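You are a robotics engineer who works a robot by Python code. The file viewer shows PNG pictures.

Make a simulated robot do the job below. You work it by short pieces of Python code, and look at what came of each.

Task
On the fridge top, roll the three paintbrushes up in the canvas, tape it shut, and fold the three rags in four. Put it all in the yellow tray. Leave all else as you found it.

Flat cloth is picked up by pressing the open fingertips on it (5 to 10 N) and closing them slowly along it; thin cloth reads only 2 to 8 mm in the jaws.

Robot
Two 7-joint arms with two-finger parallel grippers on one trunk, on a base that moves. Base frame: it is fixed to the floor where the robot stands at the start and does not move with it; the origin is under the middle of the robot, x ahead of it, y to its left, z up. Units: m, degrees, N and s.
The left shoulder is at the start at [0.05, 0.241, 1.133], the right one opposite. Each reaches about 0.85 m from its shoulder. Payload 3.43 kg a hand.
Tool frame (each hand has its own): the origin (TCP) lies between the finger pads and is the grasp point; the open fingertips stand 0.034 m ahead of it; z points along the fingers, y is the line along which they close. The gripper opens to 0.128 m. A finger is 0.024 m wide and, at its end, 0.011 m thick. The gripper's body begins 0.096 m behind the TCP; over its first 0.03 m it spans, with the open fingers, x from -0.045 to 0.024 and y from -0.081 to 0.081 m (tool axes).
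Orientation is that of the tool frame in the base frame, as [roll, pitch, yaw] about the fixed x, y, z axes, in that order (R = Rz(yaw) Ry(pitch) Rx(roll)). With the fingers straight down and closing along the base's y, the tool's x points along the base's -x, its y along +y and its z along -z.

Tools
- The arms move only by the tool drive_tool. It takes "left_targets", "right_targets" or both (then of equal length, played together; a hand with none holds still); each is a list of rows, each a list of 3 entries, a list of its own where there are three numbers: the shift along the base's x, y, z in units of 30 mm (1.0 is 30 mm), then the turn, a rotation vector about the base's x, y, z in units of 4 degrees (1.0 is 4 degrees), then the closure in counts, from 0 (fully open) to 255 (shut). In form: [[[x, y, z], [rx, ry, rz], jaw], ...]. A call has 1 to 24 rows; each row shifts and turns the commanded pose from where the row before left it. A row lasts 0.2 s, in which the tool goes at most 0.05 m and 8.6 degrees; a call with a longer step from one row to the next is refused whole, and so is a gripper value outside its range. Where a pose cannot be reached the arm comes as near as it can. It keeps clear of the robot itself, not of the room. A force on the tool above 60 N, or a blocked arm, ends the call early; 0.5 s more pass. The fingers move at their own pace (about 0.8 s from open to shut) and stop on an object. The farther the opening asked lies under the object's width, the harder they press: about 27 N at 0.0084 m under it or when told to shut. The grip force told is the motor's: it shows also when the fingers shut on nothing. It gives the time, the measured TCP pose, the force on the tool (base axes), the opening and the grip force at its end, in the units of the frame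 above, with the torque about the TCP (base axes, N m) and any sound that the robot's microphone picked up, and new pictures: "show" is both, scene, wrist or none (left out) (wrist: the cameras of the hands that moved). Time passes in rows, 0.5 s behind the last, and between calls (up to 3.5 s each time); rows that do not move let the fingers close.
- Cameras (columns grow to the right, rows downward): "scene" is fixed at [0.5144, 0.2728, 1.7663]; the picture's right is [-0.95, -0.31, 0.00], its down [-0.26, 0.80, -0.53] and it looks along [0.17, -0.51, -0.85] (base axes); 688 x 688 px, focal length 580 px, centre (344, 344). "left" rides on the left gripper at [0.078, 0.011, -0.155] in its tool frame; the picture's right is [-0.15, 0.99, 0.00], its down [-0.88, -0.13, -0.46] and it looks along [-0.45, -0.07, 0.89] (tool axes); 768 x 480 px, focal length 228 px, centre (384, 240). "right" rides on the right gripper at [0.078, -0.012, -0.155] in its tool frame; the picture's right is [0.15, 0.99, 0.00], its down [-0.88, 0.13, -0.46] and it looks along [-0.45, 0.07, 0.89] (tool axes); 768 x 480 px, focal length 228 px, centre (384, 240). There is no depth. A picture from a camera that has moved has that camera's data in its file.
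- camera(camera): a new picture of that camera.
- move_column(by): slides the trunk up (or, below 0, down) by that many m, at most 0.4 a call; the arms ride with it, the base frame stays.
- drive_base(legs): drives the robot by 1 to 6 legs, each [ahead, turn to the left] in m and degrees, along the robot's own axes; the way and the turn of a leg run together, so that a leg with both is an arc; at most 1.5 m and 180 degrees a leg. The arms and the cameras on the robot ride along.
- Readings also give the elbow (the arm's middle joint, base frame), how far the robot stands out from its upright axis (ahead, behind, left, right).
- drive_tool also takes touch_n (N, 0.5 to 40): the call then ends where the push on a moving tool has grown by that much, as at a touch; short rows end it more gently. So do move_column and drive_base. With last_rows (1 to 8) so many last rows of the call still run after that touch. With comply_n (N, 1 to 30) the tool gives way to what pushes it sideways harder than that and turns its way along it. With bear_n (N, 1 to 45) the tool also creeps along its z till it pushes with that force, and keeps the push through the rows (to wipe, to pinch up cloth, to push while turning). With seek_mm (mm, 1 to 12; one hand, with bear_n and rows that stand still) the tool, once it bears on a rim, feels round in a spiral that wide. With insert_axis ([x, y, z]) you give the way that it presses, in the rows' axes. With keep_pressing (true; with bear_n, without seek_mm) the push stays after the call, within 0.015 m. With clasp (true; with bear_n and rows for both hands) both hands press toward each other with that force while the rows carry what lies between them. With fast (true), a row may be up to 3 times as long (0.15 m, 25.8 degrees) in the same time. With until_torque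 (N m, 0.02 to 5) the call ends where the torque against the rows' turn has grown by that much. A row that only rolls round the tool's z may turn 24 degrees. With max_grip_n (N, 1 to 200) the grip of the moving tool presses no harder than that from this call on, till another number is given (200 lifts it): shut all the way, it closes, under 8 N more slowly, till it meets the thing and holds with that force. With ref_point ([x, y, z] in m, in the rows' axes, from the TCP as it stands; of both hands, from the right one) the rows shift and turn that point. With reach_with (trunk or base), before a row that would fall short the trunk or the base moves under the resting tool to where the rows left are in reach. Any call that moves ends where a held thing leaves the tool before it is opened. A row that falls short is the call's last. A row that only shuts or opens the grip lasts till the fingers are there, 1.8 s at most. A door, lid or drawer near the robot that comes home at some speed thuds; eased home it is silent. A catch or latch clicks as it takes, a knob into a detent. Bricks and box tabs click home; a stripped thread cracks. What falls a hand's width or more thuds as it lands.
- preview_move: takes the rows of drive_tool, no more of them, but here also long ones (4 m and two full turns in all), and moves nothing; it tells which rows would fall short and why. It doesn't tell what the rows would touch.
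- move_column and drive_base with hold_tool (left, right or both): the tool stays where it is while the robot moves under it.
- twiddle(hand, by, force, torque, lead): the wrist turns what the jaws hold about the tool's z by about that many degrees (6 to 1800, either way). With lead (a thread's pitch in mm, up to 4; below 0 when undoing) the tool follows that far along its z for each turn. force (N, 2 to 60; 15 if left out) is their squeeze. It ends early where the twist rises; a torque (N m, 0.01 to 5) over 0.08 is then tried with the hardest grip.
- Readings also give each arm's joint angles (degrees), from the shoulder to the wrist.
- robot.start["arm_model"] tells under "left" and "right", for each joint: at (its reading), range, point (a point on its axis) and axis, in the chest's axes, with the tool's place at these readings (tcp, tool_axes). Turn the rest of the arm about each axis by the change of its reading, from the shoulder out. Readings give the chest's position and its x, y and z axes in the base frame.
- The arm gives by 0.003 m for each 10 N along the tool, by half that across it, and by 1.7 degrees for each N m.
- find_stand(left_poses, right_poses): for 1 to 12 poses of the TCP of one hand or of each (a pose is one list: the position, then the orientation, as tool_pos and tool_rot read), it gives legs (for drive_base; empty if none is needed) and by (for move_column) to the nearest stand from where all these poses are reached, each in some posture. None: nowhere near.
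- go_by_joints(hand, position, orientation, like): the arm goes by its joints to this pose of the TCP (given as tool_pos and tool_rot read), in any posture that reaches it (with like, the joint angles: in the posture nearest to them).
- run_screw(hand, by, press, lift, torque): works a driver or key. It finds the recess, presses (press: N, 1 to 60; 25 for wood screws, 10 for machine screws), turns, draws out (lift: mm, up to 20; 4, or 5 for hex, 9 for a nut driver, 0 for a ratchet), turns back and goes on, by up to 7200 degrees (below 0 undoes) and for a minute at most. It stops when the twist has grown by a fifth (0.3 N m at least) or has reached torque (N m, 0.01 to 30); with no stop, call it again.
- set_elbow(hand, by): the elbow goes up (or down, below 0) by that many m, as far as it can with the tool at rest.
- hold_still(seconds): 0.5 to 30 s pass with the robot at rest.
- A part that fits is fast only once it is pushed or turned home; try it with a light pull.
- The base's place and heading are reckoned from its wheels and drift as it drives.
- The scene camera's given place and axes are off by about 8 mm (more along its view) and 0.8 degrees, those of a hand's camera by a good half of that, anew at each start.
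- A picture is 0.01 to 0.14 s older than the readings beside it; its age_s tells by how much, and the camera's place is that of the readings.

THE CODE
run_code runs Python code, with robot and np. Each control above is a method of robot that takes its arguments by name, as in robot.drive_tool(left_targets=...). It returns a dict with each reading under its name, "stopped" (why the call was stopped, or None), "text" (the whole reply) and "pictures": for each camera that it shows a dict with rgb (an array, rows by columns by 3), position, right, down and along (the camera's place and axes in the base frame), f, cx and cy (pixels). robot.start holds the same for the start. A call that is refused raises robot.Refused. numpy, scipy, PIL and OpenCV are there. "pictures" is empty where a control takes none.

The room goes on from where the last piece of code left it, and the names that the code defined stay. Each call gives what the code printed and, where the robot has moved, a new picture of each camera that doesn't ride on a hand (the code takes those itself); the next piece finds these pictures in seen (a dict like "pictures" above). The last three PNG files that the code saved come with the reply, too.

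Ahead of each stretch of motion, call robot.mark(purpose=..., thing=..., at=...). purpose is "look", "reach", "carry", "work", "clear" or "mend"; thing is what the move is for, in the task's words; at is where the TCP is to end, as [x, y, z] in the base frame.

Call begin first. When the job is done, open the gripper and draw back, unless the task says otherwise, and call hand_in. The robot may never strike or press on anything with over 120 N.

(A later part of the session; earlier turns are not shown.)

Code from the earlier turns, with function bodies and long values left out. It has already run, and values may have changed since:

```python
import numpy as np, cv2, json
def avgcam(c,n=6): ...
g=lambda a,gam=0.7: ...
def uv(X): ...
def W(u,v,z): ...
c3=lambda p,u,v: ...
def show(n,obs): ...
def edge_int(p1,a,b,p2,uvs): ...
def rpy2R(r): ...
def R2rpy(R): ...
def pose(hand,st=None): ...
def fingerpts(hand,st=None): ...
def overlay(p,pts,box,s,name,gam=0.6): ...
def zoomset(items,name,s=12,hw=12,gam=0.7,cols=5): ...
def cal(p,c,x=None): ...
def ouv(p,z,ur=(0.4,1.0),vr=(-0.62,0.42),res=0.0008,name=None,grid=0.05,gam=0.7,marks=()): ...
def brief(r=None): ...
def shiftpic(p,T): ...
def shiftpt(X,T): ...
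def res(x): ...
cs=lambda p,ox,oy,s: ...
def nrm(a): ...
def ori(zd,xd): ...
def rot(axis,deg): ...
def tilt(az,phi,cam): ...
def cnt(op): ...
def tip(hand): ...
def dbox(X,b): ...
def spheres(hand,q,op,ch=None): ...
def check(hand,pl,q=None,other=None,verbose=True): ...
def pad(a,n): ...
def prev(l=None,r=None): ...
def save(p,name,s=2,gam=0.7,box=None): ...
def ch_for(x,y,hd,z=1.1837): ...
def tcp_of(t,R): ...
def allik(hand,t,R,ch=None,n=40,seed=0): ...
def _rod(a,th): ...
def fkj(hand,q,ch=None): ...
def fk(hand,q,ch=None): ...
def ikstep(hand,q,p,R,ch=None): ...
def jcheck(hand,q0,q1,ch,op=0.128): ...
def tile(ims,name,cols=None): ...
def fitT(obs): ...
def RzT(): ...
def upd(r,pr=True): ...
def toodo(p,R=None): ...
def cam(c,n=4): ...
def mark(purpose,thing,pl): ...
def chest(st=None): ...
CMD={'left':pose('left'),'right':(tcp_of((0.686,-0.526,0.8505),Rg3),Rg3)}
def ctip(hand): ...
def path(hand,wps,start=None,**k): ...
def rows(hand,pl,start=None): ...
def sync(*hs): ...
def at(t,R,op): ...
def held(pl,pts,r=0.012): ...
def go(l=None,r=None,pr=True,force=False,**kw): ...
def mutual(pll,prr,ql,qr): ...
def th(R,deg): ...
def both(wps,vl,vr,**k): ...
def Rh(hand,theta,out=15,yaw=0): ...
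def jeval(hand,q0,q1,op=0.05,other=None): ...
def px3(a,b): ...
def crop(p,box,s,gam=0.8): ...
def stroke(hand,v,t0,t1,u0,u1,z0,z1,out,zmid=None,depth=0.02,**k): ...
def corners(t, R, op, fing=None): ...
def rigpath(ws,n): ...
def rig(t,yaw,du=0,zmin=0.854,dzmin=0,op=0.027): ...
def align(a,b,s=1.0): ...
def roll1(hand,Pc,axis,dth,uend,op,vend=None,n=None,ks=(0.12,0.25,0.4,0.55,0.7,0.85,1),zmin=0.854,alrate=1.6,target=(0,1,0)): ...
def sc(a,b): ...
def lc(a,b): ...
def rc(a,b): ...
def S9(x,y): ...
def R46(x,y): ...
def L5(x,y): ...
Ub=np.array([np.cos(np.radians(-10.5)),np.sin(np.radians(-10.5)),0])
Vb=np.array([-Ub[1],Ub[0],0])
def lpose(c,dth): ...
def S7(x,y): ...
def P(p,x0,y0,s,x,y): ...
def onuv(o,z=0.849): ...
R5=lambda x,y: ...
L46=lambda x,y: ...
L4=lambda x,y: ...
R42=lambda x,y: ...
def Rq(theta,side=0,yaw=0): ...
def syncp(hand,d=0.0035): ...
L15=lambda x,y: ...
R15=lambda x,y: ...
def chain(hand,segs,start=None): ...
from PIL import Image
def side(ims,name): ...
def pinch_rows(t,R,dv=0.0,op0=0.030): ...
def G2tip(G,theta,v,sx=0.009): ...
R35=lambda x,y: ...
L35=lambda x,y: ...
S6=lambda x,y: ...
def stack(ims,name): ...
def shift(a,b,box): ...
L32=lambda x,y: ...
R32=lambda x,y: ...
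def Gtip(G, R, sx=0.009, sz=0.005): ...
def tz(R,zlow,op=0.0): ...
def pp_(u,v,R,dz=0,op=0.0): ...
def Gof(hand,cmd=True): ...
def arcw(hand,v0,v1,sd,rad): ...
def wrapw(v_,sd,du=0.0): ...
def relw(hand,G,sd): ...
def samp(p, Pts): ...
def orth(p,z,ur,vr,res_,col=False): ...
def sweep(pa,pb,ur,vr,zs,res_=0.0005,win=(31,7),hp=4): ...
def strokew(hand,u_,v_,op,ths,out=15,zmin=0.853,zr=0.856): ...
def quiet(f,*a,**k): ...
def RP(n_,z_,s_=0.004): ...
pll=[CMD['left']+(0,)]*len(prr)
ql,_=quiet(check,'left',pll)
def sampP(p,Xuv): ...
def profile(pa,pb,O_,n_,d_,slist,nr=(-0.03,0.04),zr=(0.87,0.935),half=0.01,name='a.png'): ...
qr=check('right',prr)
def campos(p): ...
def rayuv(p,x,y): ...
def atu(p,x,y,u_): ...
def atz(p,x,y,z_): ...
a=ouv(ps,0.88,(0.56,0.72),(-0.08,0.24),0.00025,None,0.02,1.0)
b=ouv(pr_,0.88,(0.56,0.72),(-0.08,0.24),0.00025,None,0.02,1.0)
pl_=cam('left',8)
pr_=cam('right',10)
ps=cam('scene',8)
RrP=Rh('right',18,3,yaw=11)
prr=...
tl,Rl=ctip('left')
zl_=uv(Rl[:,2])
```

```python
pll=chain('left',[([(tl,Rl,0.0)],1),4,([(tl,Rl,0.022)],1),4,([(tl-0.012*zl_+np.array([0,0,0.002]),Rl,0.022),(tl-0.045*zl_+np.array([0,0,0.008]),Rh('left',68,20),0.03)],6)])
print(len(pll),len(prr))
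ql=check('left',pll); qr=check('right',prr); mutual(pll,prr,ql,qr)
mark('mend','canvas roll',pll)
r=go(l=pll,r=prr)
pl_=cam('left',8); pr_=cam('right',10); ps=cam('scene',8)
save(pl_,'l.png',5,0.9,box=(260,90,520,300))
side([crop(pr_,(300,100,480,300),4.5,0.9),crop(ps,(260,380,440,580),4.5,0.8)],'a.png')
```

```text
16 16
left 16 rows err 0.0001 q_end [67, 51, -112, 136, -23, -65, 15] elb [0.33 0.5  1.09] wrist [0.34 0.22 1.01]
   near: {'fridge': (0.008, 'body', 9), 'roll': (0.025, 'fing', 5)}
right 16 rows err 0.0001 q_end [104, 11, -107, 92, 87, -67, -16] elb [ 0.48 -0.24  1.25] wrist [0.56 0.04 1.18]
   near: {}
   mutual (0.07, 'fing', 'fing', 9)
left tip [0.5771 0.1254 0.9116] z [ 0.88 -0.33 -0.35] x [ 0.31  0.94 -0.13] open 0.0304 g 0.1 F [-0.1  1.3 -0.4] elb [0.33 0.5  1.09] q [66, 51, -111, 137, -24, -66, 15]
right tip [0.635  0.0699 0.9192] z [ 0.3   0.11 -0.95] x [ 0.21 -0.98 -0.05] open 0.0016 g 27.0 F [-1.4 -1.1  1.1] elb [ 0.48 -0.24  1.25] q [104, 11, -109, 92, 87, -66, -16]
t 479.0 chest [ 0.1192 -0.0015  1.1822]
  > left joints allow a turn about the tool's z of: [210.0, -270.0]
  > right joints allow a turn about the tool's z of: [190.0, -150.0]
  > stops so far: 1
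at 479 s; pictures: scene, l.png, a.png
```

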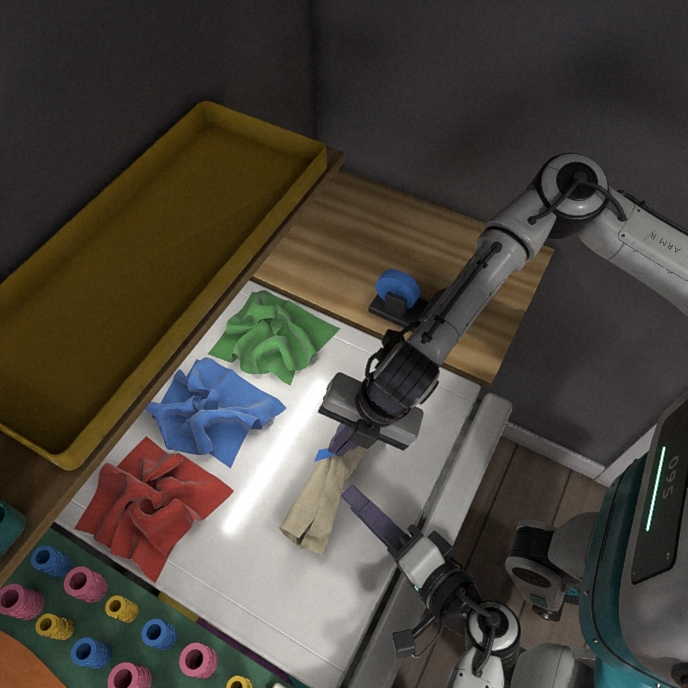

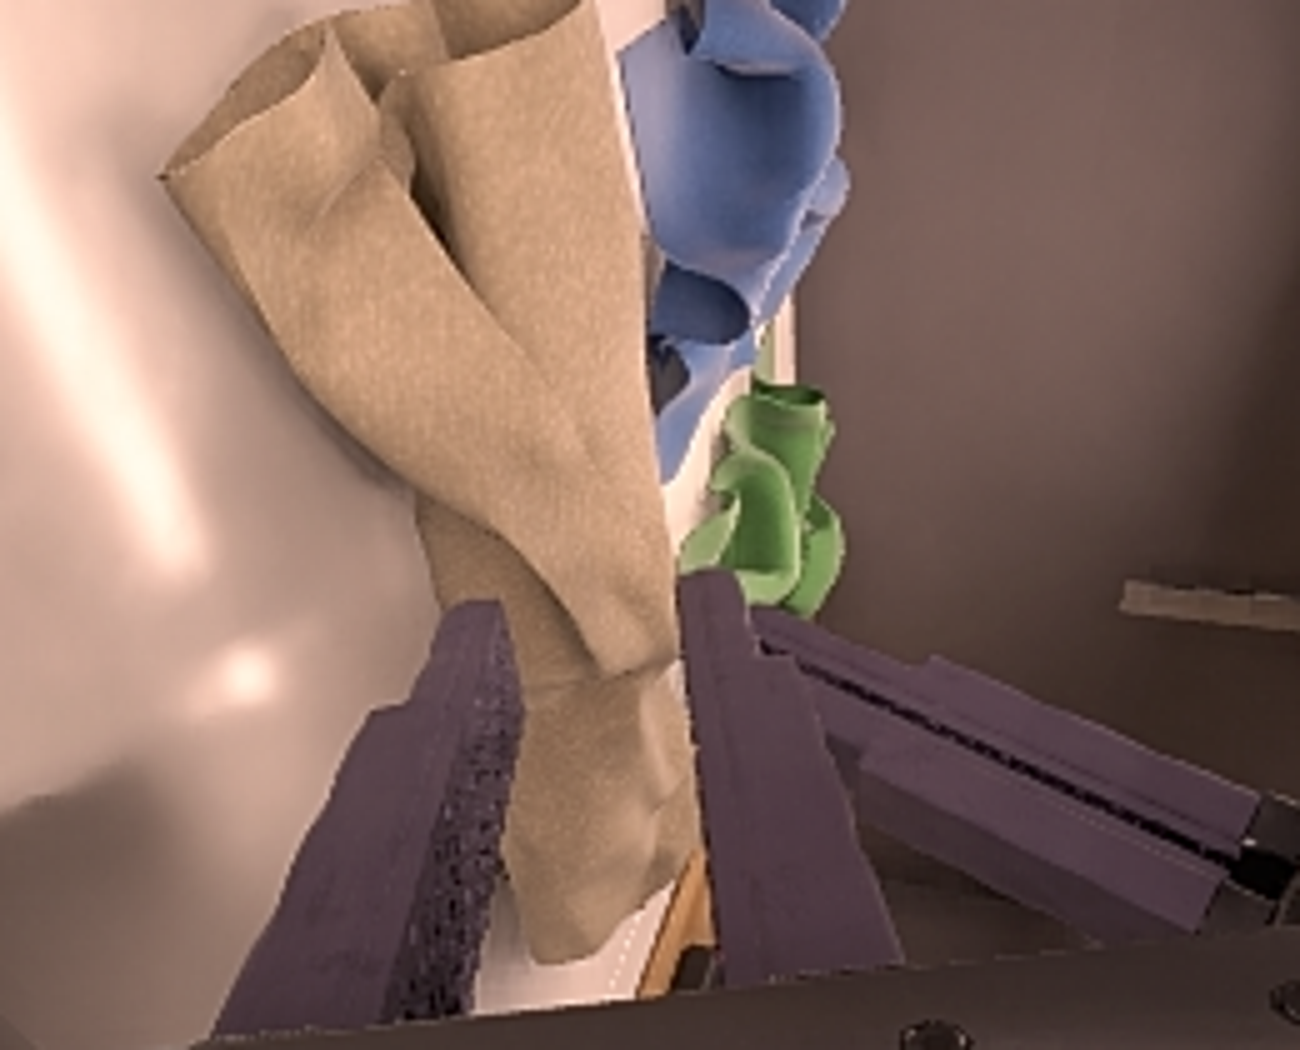

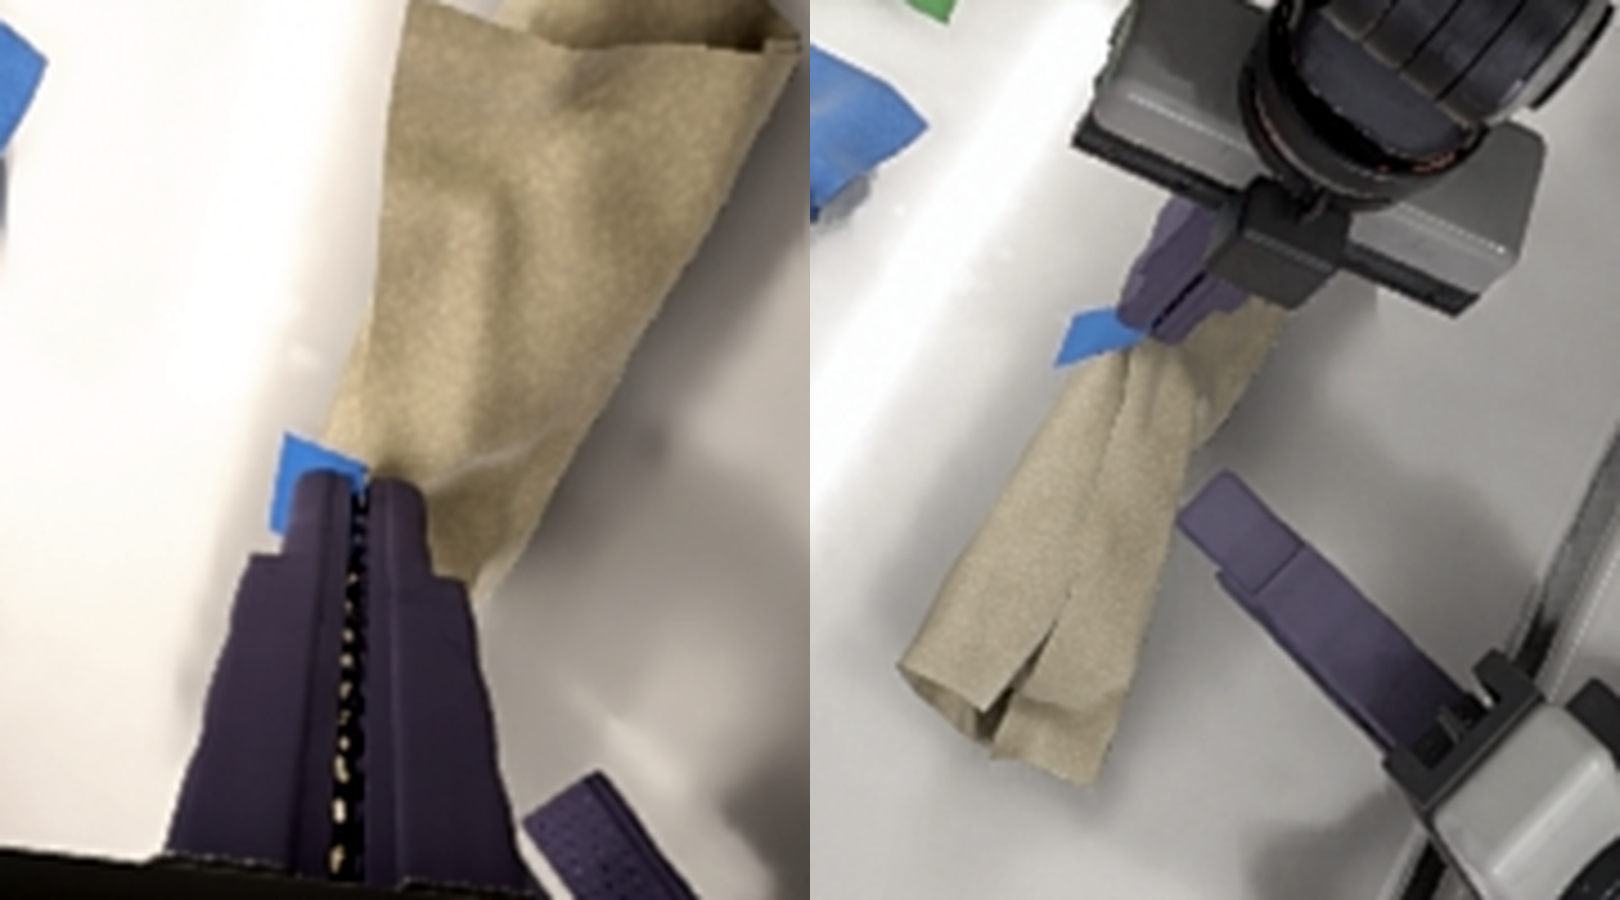

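```python
plA=pl_
RlD=Rh('left',0,33)
pll=path('left',[(np.array([0.585,0.132,0.935]),Rh('left',50,24),0.04),(np.array([0.612,0.138,0.945]),Rh('left',22,30),0.065)],n=9)
p2=path('left',[(np.array([0.634,0.128,0.925]),RlD,0.085)],start=pll[-1],n=5)
tG=np.array([0.635,0.090,0.872])
p3=path('left',[(tG,RlD,0.085)],start=p2[-1],n=6)
ql=check('left',pll+p2+p3); prr=[CMD['right']+(0,)]*len(ql); qr,_=quiet(check,'right',prr); mutual(pll+p2+p3,prr,ql,qr)
mark('mend','canvas roll',p2)
r=go(l=pll,pr=False); plB=cam('left',8)
r=go(l=p2); pl_=cam('left',8); ps=cam('scene',8); pr_=cam('right',8)
save(plB,'lb.png',4,0.9,box=(260,60,520,310))
save(pl_,'l.png',5,0.9,box=(260,60,520,310))
profile(plB,pl_,np.array([0.63,0.0,0.0]),np.array([1.,0,0]),np.array([0,1.,0]),[0.18,0.15,0.12,0.10],nr=(-0.045,0.04),zr=(0.848,0.915))
```

```text
left 20 rows err 0.0001 q_end [90, 32, -105, 81, 120, -54, -57] elb [0.42 0.43 1.18] wrist [0.64 0.24 1.1 ]
   near: {'roll': (0.036, 'fing', 19)}
   mutual (-0.015, 'body', 'body', 14)
Traceback (most recent call last):
  File "code231", line 10, in <module>
    r=go(l=p2); pl_=cam('left',8); ps=cam('scene',8); pr_=cam('right',8)
  File "code43", line 11, in go
    res_=_go(l=l,r=r,pr=pr,**kw)
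  File "code35", line 17, in go
    res_=upd(robot.drive_tool(**k),pr=False)
             ~~~~~~~~~~~~~~~~^^^^^
Refused: row 1 steps farther than a row can; nothing moved
at 481 s; pictures: scene
```

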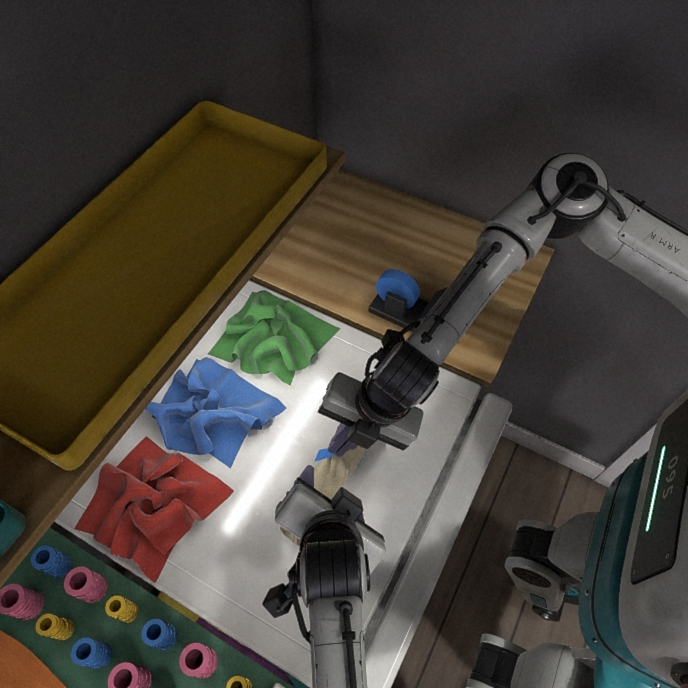

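```python
print(tip('left')[0],ctip('left')[0])
pll=chain('left',[([(np.array([0.634,0.128,0.925]),RlD,0.085)],5),([(tG,RlD,0.085)],6)])
ql=check('left',pll); prr=[CMD['right']+(0,)]*len(ql); qr,_=quiet(check,'right',prr); mutual(pll,prr,ql,qr)
save(plB,'lb.png',5,0.9,box=(260,60,520,310))
profile(plA,plB,np.array([0.63,0.0,0.0]),np.array([1.,0,0]),np.array([0,1.,0]),[0.18,0.15,0.12,0.10],nr=(-0.045,0.04),zr=(0.848,0.915))
```

```text
[0.60952726 0.13868846 0.94634244] [0.612 0.138 0.945]
left 11 rows err 0.0002 q_end [91, 32, -107, 81, 122, -53, -58] elb [0.42 0.43 1.18] wrist [0.64 0.24 1.1 ]
   near: {'roll': (0.036, 'fing', 10)}
   mutual (0.058, 'body', 'body', 10)
at 481 s; pictures: lb.png
```

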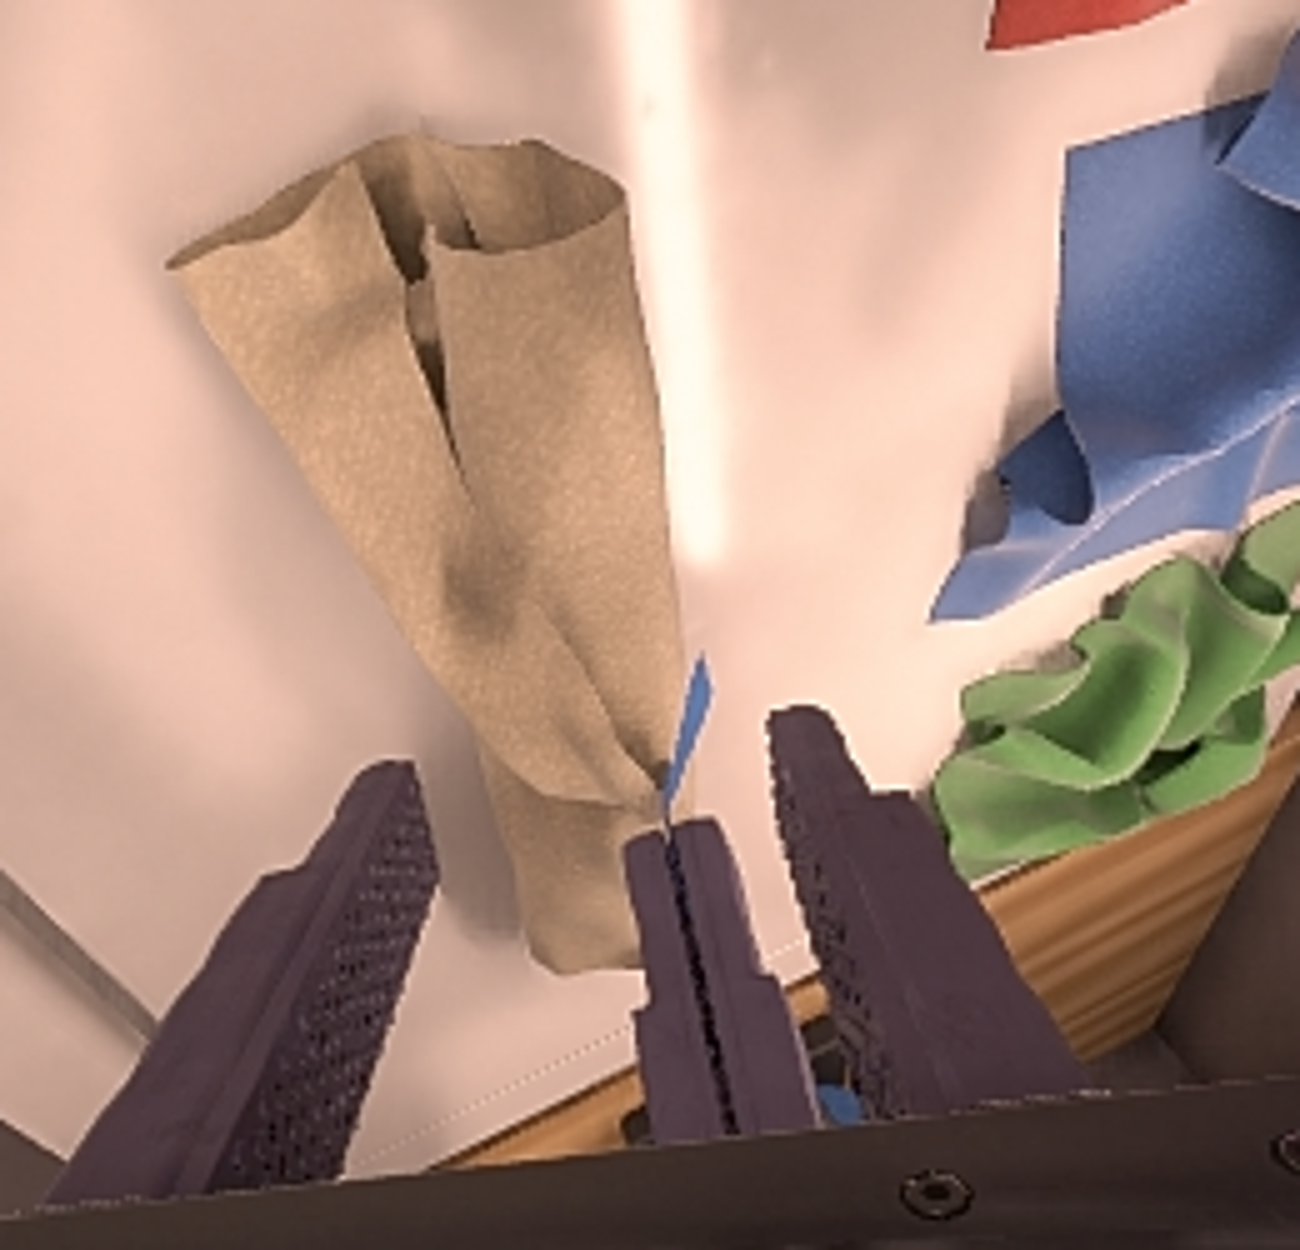

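View /dev/null

```text
Cannot view /dev/null: it is not a regular file (a FIFO, device or socket).
```

```python
profile(plA,plB,np.array([0.63,0.0,0.0]),np.array([1.,0,0]),np.array([0,1.,0]),[0.18,0.15,0.12,0.10],nr=(-0.045,0.04),zr=(0.848,0.915),name='prof.png')
plB=cam('left',12)
side([crop(plB,(350,170,420,250),12,1.0),crop(plB,(310,75,400,155),12,1.0)],'z.png')
```

```text
at 481 s; pictures: z.png
```

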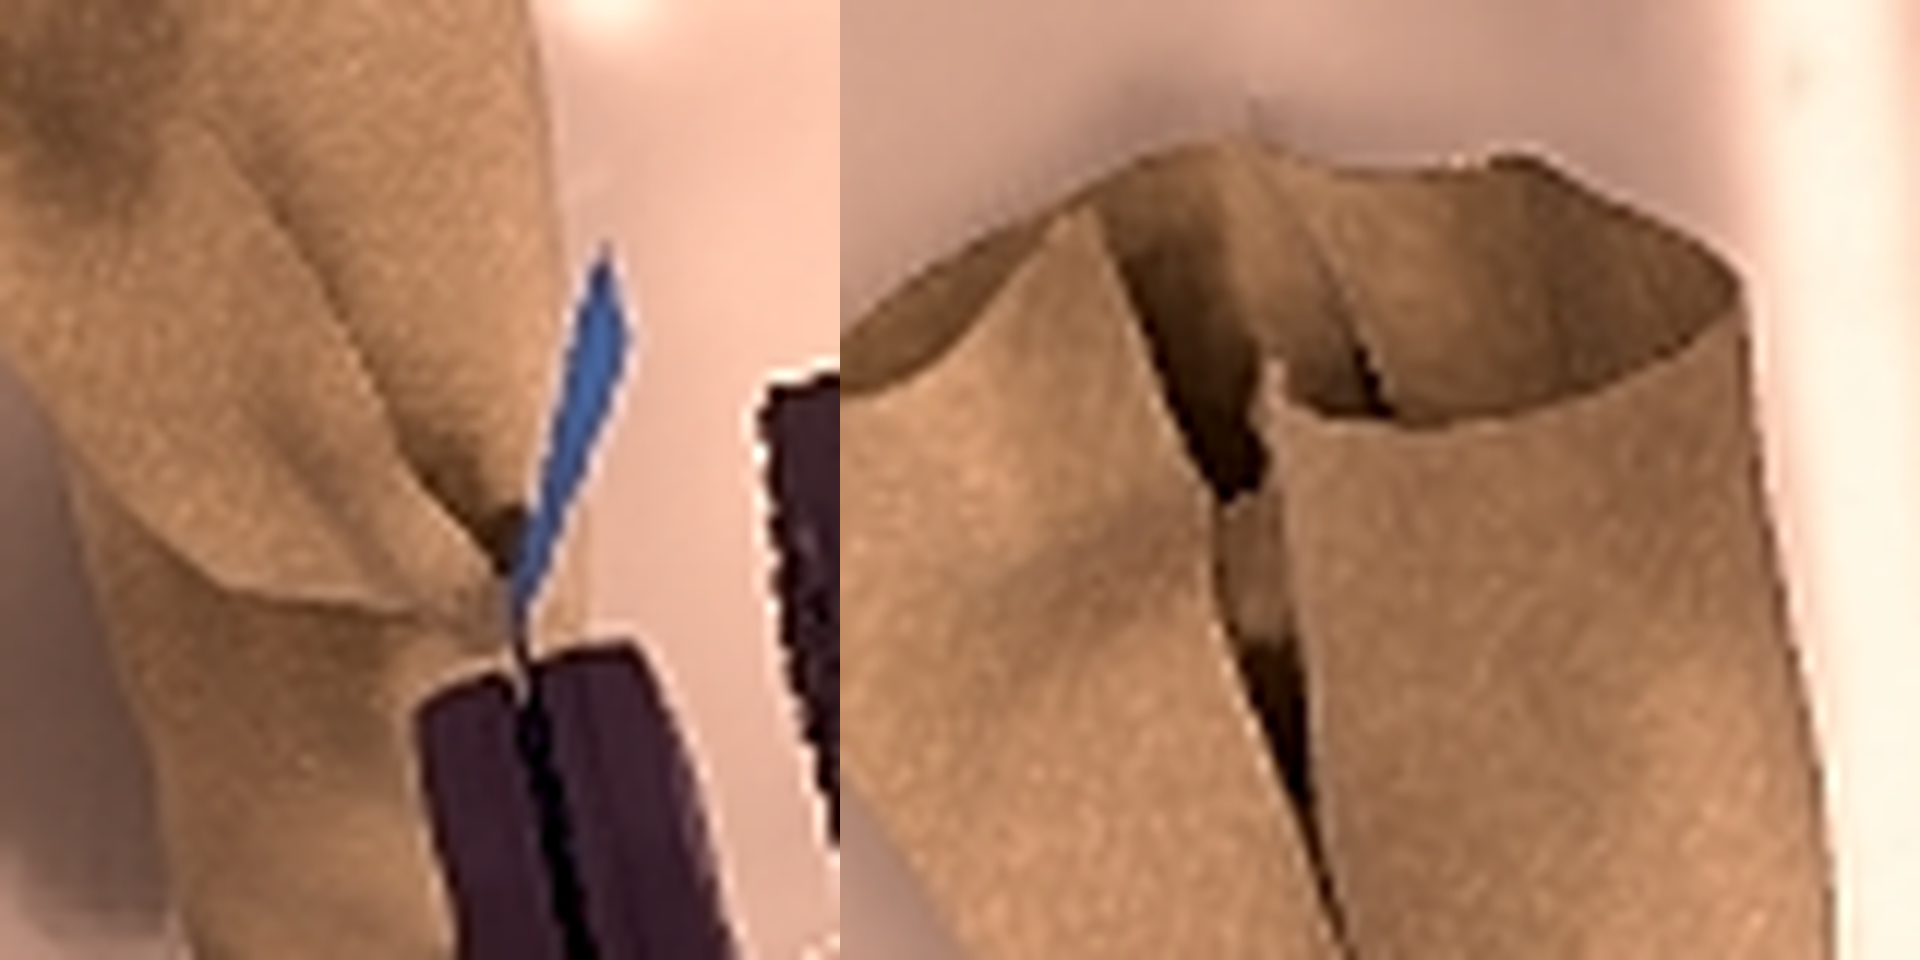

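```python
im_=Image.open('prof.png'); w_,h_=im_.size
o2=Image.new('RGB',(w_//2,h_*2)); o2.paste(im_.crop((0,0,w_//2,h_)),(0,0)); o2.paste(im_.crop((w_//2,0,w_,h_)),(0,h_)); o2.save('p2.png')
ps=cam('scene',8)
print(campos(plB))
for nm_,a_,b_ in [('near fold',(165,265),(163,178)),('ear',(352,165),(328,25)),('far fold',(622,185),(590,-5)),('inner pt',(430,228),(400,75))]:
    show(nm_,[P(plB,260,60,5,*a_),P(plA,260,90,5,*b_)])
show('tape endL',[P(plB,350,170,12,603,243),P(ps,260,380,4.5,1056-810,367)])
show('seam at tape',[P(plB,350,170,12,512,580),P(ps,260,380,4.5,1132-810,348)])
show('bulge',[P(plB,260,60,5,545,795),P(plA,260,90,5,605,672)])
```

```text
[0.57393536 0.30095627 1.07374998]
near fold [0.6073 0.0975 0.8538] uv [0.5794 0.2065 0.8538] [0.0002, 0.0002]
ear [0.6427 0.101  0.8667] uv [0.6135 0.2164 0.8667] [0.0001, 0.0001]
far fold [0.6761 0.0895 0.8964] uv [0.6485 0.2112 0.8964] [0.0016, 0.0016]
inner pt [0.6494 0.0892 0.8722] uv [0.6223 0.2061 0.8722] [0.0004, 0.0004]
tape endL [ 0.6668 -0.0245  0.886 ] uv [0.6601 0.0974 0.886 ] [0.0009, 0.0009]
seam at tape [ 0.64   -0.0304  0.9124] uv [0.6348 0.0867 0.9124] [0.0008, 0.0008]
bulge [ 0.6148 -0.0276  0.8954] uv [0.6095 0.0849 0.8954] [0.001, 0.001]
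at 481 s; pictures: p2.png
```

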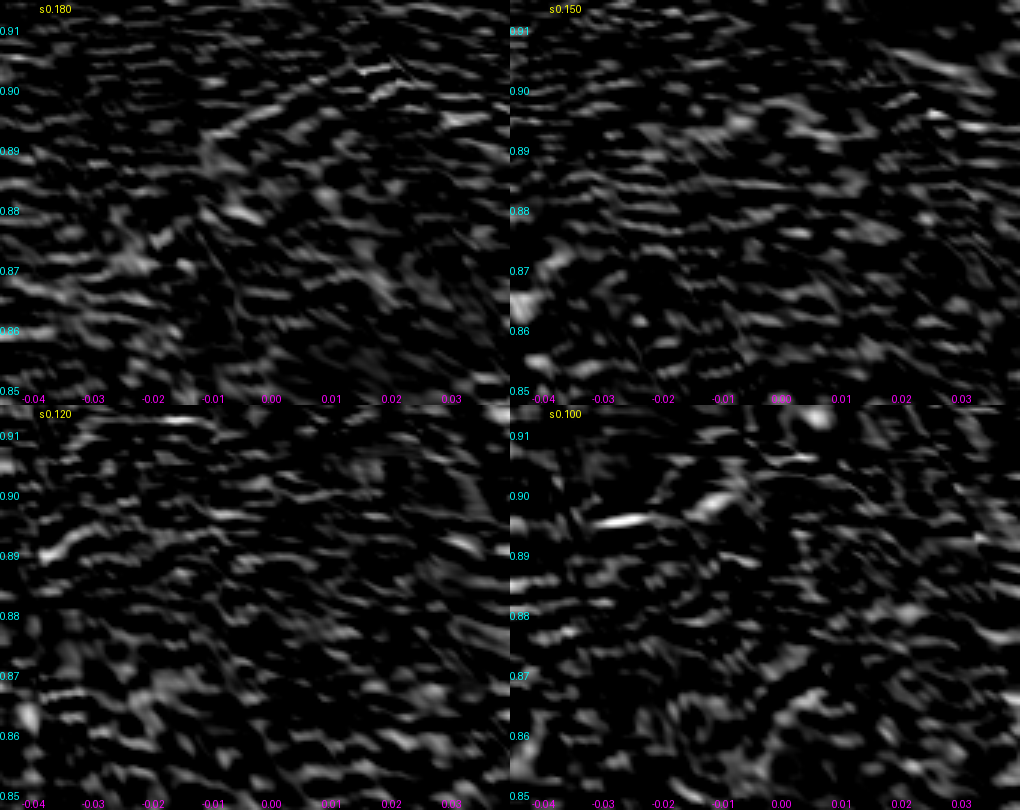

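```python
RlD=Rh('left',0,22); tG=np.array([0.638,0.112,0.869])
pll=chain('left',[([(np.array([0.632,0.132,0.925]),Rh('left',4,24),0.085),(np.array([0.637,0.120,0.893]),RlD,0.085),(tG,RlD,0.085)],10)])
RrP=Rh('right',16,-4,yaw=8)
prr=path('right',[(RP(-0.003,0.920),RrP,0)],n=10)
ql=check('left',pll); qr=check('right',prr); mutual(pll,prr,ql,qr)
mark('mend','canvas roll',pll)
r=go(l=pll,r=prr)
plC=cam('left',6)
pll=chain('left',[([(tG,RlD,0.06)],1),([(tG,RlD,0.0)],1),3])
r=go(l=pll,max_grip_n=6)
pl_=cam('left',8); pr_=cam('right',10); ps=cam('scene',8)
side([crop(plC,(290,60,480,300),4,0.9),crop(pl_,(290,60,480,300),4,0.9)],'l.png')
side([crop(pr_,(300,100,480,300),4.5,0.9),crop(ps,(260,380,440,580),4.5,0.8)],'a.png')
```

```text
left 10 rows err 0.0001 q_end [95, 28, -110, 81, 115, -58, -50] elb [0.43 0.41 1.2 ] wrist [0.64 0.21 1.12]
   near: {'roll': (0.038, 'fing', 9)}
right 10 rows err 0.0001 q_end [105, 4, -109, 84, 90, -73, -14] elb [ 0.48 -0.2   1.26] wrist [0.56 0.08 1.18]
   near: {}
   mutual (0.03, 'hand', 'body', 9)
left tip [0.6357 0.1124 0.8697] z [ 0.   -0.37 -0.93] x [-0.01  0.93 -0.37] open 0.0846 g 0.1 F [-0.1  1.5  1.6] elb [0.43 0.41 1.2 ] q [96, 28, -111, 82, 115, -58, -49]
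right tip [0.636  0.0701 0.9181] z [ 0.28 -0.03 -0.96] x [ 0.12 -0.99  0.07] open 0.0016 g 27.2 F [-1.1 -2.   1. ] elb [ 0.48 -0.2   1.25] q [105, 4, -109, 84, 90, -73, -14]
t 483.6 chest [ 0.1194 -0.0016  1.1804]
  > left joints allow a turn about the tool's z of: [120.0, -240.0]
  > right joints allow a turn about the tool's z of: [180.0, -150.0]
  > stops so far: 1
left tip [0.6358 0.1126 0.8697] z [ 0.   -0.37 -0.93] x [-0.01  0.93 -0.37] open 0.0273 g 4.9 F [-0.2  1.3  2.2] elb [0.43 0.41 1.2 ] q [96, 28, -111, 82, 115, -58, -49]
right tip [0.6358 0.0703 0.9182] z [ 0.28 -0.03 -0.96] x [ 0.12 -0.99  0.07] open 0.0016 g 26.3 F [-1.3 -2.2  1.2] elb [ 0.48 -0.2   1.25] q [105, 4, -109, 84, 90, -73, -14]
t 488.5 chest [ 0.1192 -0.0015  1.1804]
  > left joints allow a turn about the tool's z of: [120.0, -240.0]
  > stops so far: 1
at 489 s; pictures: scene, l.png, a.png
```

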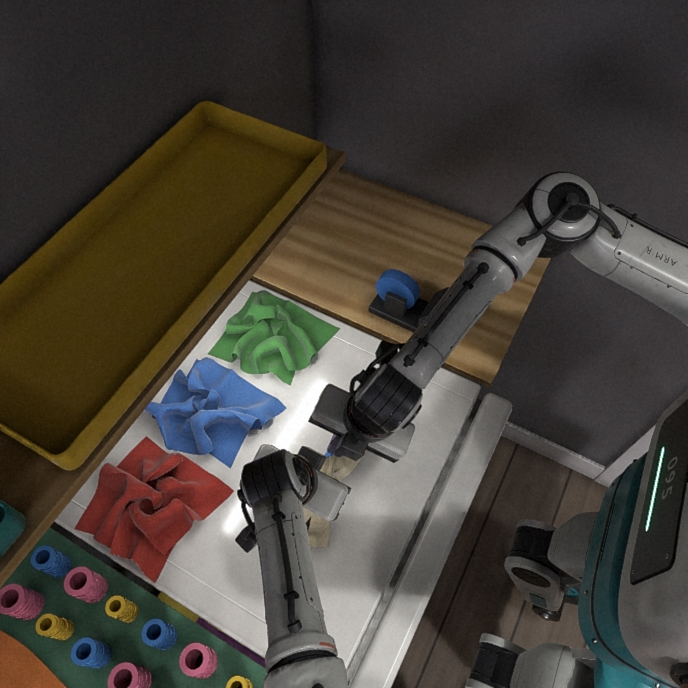

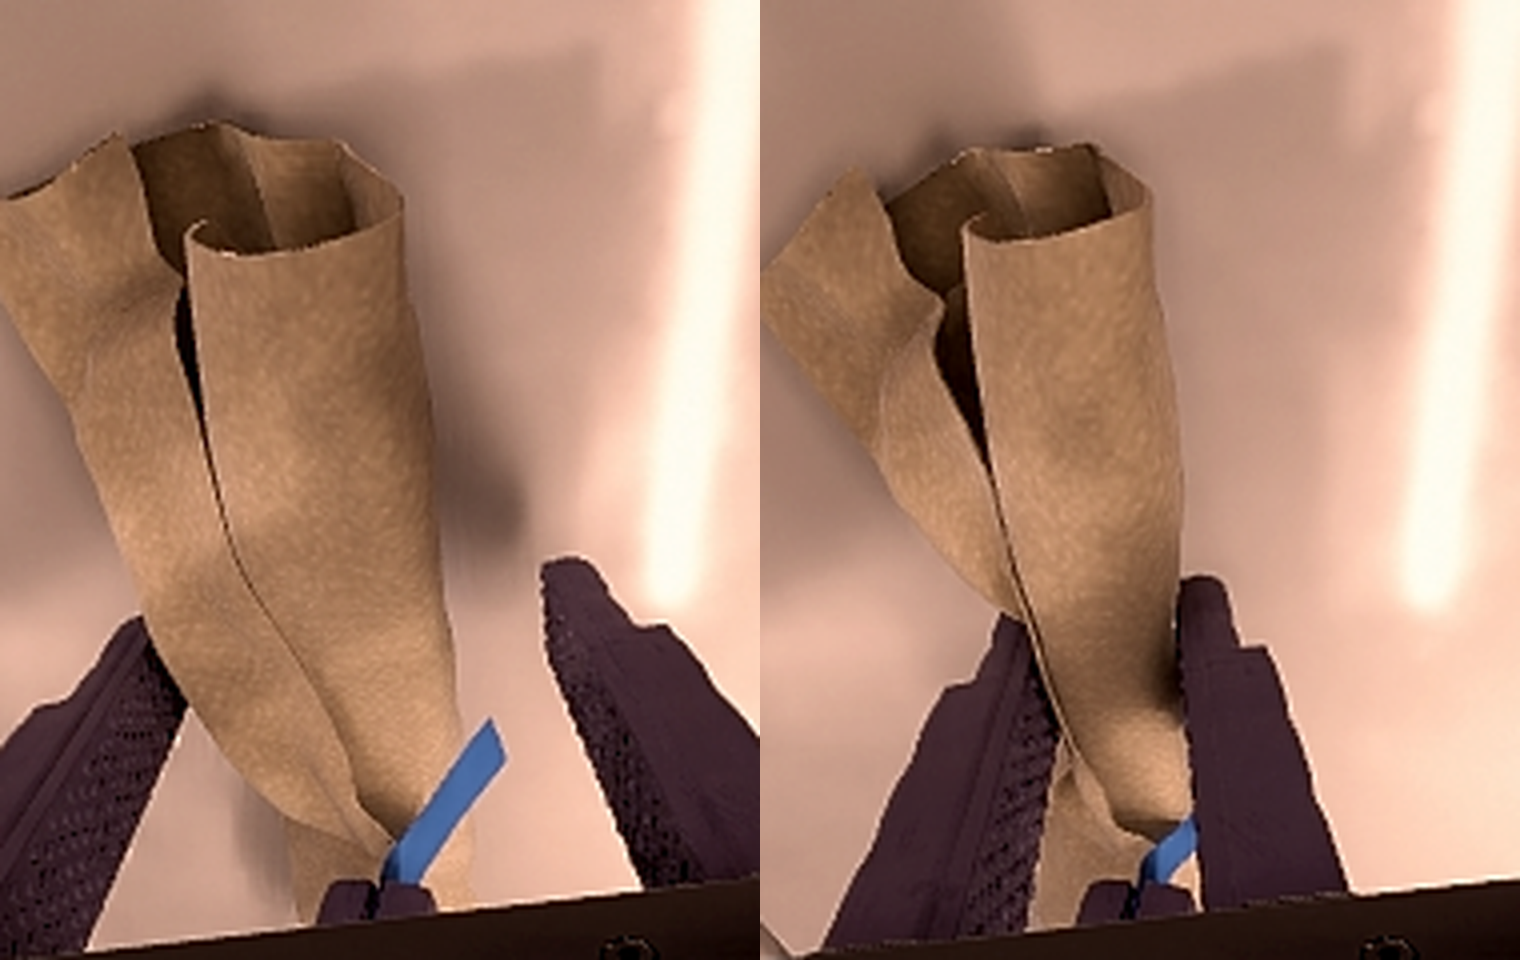

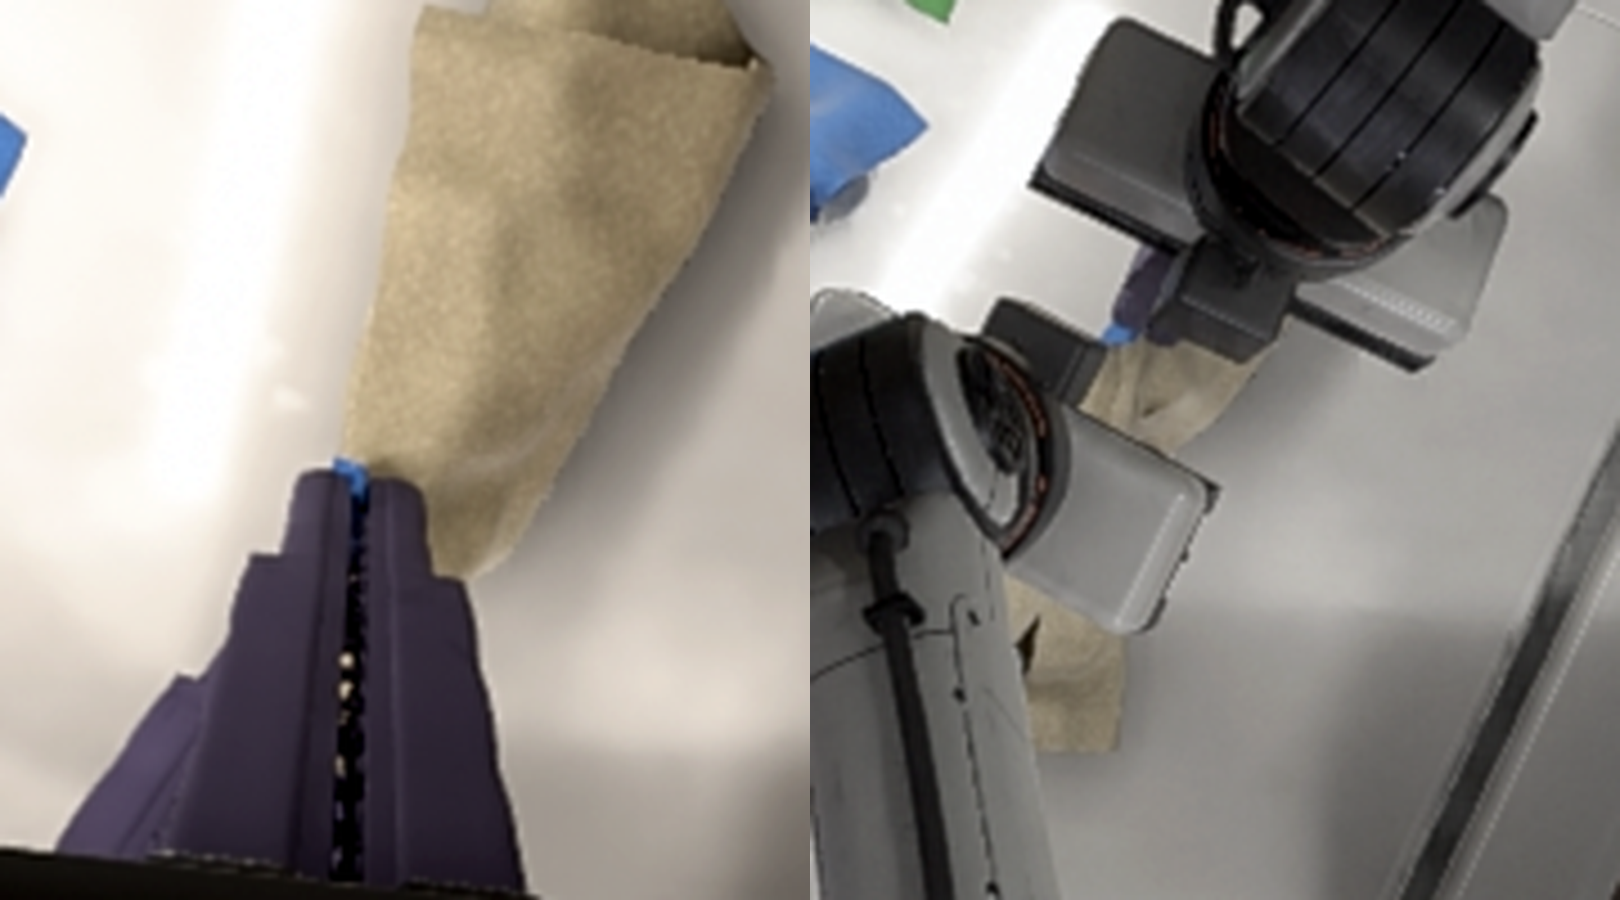

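```python
tr,Rr=ctip('right'); print(tr)
RrP=Rh('right',6,-4,yaw=4)
prr=chain('right',[([(tr,Rr,0)],1),3,([(np.array([0.647,0.071,0.9195]),Rh('right',12,-4,yaw=6),0),(np.array([0.655,0.072,0.915]),RrP,0),(np.array([0.657,0.072,0.910]),RrP,0)],8)])
pll=chain('left',[([(tG,RlD,0.033)],1),11])
ql,_=quiet(check,'left',pll); qr=check('right',prr); mutual(pll,prr,ql,qr)
mark('work','tape',prr)
r=go(l=pll,r=prr)
pl_=cam('left',8); pr_=cam('right',10); ps=cam('scene',8)
side([crop(pl_,(290,60,480,300),4,0.9),crop(pr_,(300,60,490,300),4,0.9)],'a.png')
```

```text
[0.63563 0.07069 0.92   ]
right 12 rows err 0.0001 q_end [100, -2, -107, 63, 100, -80, -28] elb [ 0.49 -0.17  1.23] wrist [0.63 0.09 1.18]
   near: {}
   mutual (0.007, 'hand', 'body', 11)
left tip [0.6358 0.1125 0.8696] z [ 0.   -0.37 -0.93] x [-0.01  0.93 -0.37] open 0.0334 g 0.5 F [0.1 1.1 1.9] elb [0.43 0.41 1.2 ] q [96, 28, -111, 82, 115, -58, -49]
right tip [0.6566 0.0722 0.9084] z [ 0.11 -0.07 -0.99] x [ 0.06 -1.    0.07] open 0.0016 g 27.3 F [-0.5 -1.4  1.5] elb [ 0.49 -0.17  1.23] q [99, -2, -106, 63, 98, -80, -27]
t 496.1 chest [ 0.1193 -0.0015  1.1804]
  > left joints allow a turn about the tool's z of: [120.0, -240.0]
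  > right joints allow a turn about the tool's z of: [160.0, -140.0]
  > stops so far: 1
at 497 s; pictures: scene, a.png
```

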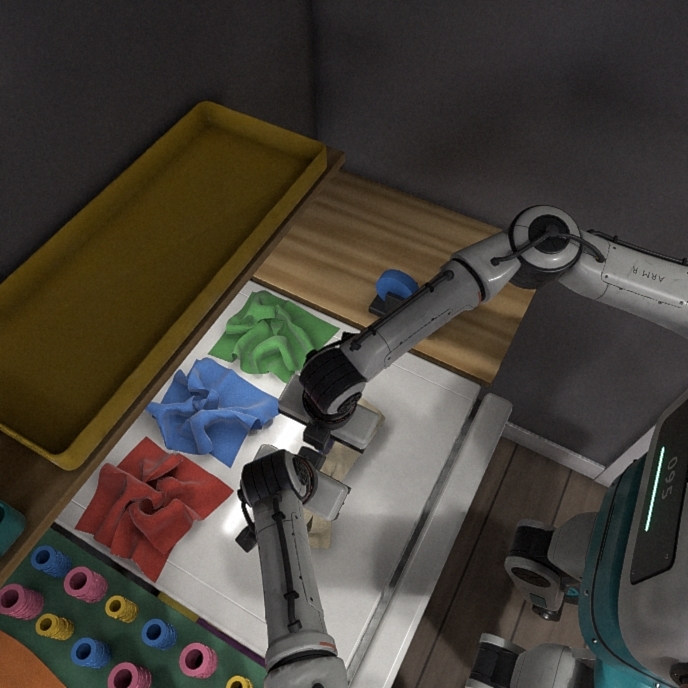

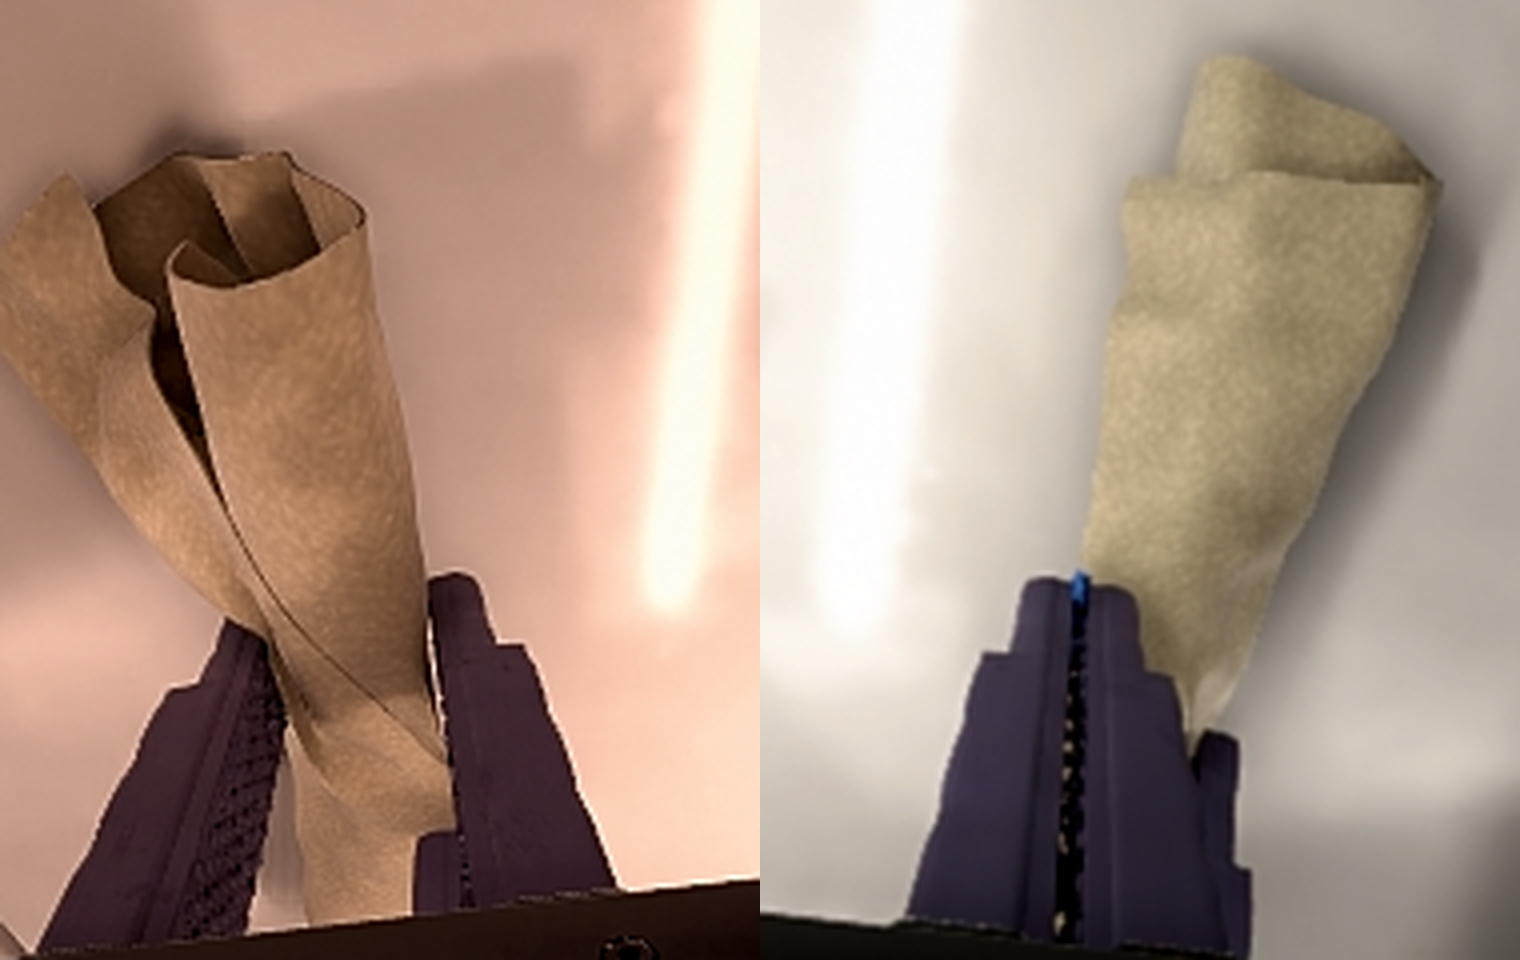

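```python
pll=chain('left',[([(tG,RlD,0.0)],1),2])
r=go(l=pll,max_grip_n=6)
tr,Rr=ctip('right')
RrS=Rh('right',0,10,yaw=0)
prr=chain('right',[([(tr,Rr,0.022)],1),3,([(np.array([0.650,0.071,0.915]),Rh('right',4,1,yaw=2),0.045),(np.array([0.640,0.069,0.917]),RrS,0.066)],5)])
pll=[CMD['left']+(0,)]*len(prr); ql,_=quiet(check,'left',pll); qr=check('right',prr); mutual(pll,prr,ql,qr)
mark('work','tape',prr)
r=go(r=prr)
pl_=cam('left',8); pr_=cam('right',10); ps=cam('scene',8)
side([crop(pl_,(310,150,470,300),6,0.9),crop(pr_,(300,140,460,290),6,0.9)],'a.png')
```

```text
left tip [0.6359 0.1127 0.8698] z [ 0.   -0.37 -0.93] x [-0.01  0.93 -0.37] open 0.0273 g 5.5 F [0.1 0.9 2.4] elb [0.43 0.41 1.2 ] q [96, 28, -111, 82, 115, -58, -49]
right tip [0.6567 0.0722 0.9082] z [ 0.11 -0.07 -0.99] x [ 0.06 -1.    0.07] open 0.0016 g 26.7 F [-0.8 -1.4  1.7] elb [ 0.49 -0.17  1.23] q [99, -2, -106, 63, 98, -80, -27]
t 497.9 chest [ 0.1192 -0.0015  1.1804]
  > left joints allow a turn about the tool's z of: [120.0, -240.0]
  > stops so far: 1
right 9 rows err 0.0002 q_end [97, 10, -101, 72, 104, -74, -27] elb [ 0.49 -0.24  1.21] wrist [0.64 0.02 1.18]
   near: {}
   mutual (0.007, 'hand', 'body', 3)
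left tip [0.6359 0.1127 0.87  ] z [ 0.   -0.37 -0.93] x [-0.01  0.93 -0.37] open 0.0271 g 5.6 F [-0.7  1.5  2.2] elb [0.43 0.41 1.2 ] q [96, 28, -111, 82, 115, -58, -49]
right tip [0.6403 0.0687 0.916 ] z [-0.    0.17 -0.99] x [ 0.   -0.99 -0.17] open 0.0658 g 0.0 F [-1.7 -0.1  2.1] elb [ 0.49 -0.23  1.22] q [97, 10, -101, 72, 104, -74, -28]
t 500.6 chest [ 0.1193 -0.0016  1.1815]
  > right joints allow a turn about the tool's z of: [220.0, -140.0]
  > stops so far: 1
at 501 s; pictures: scene, a.png
```

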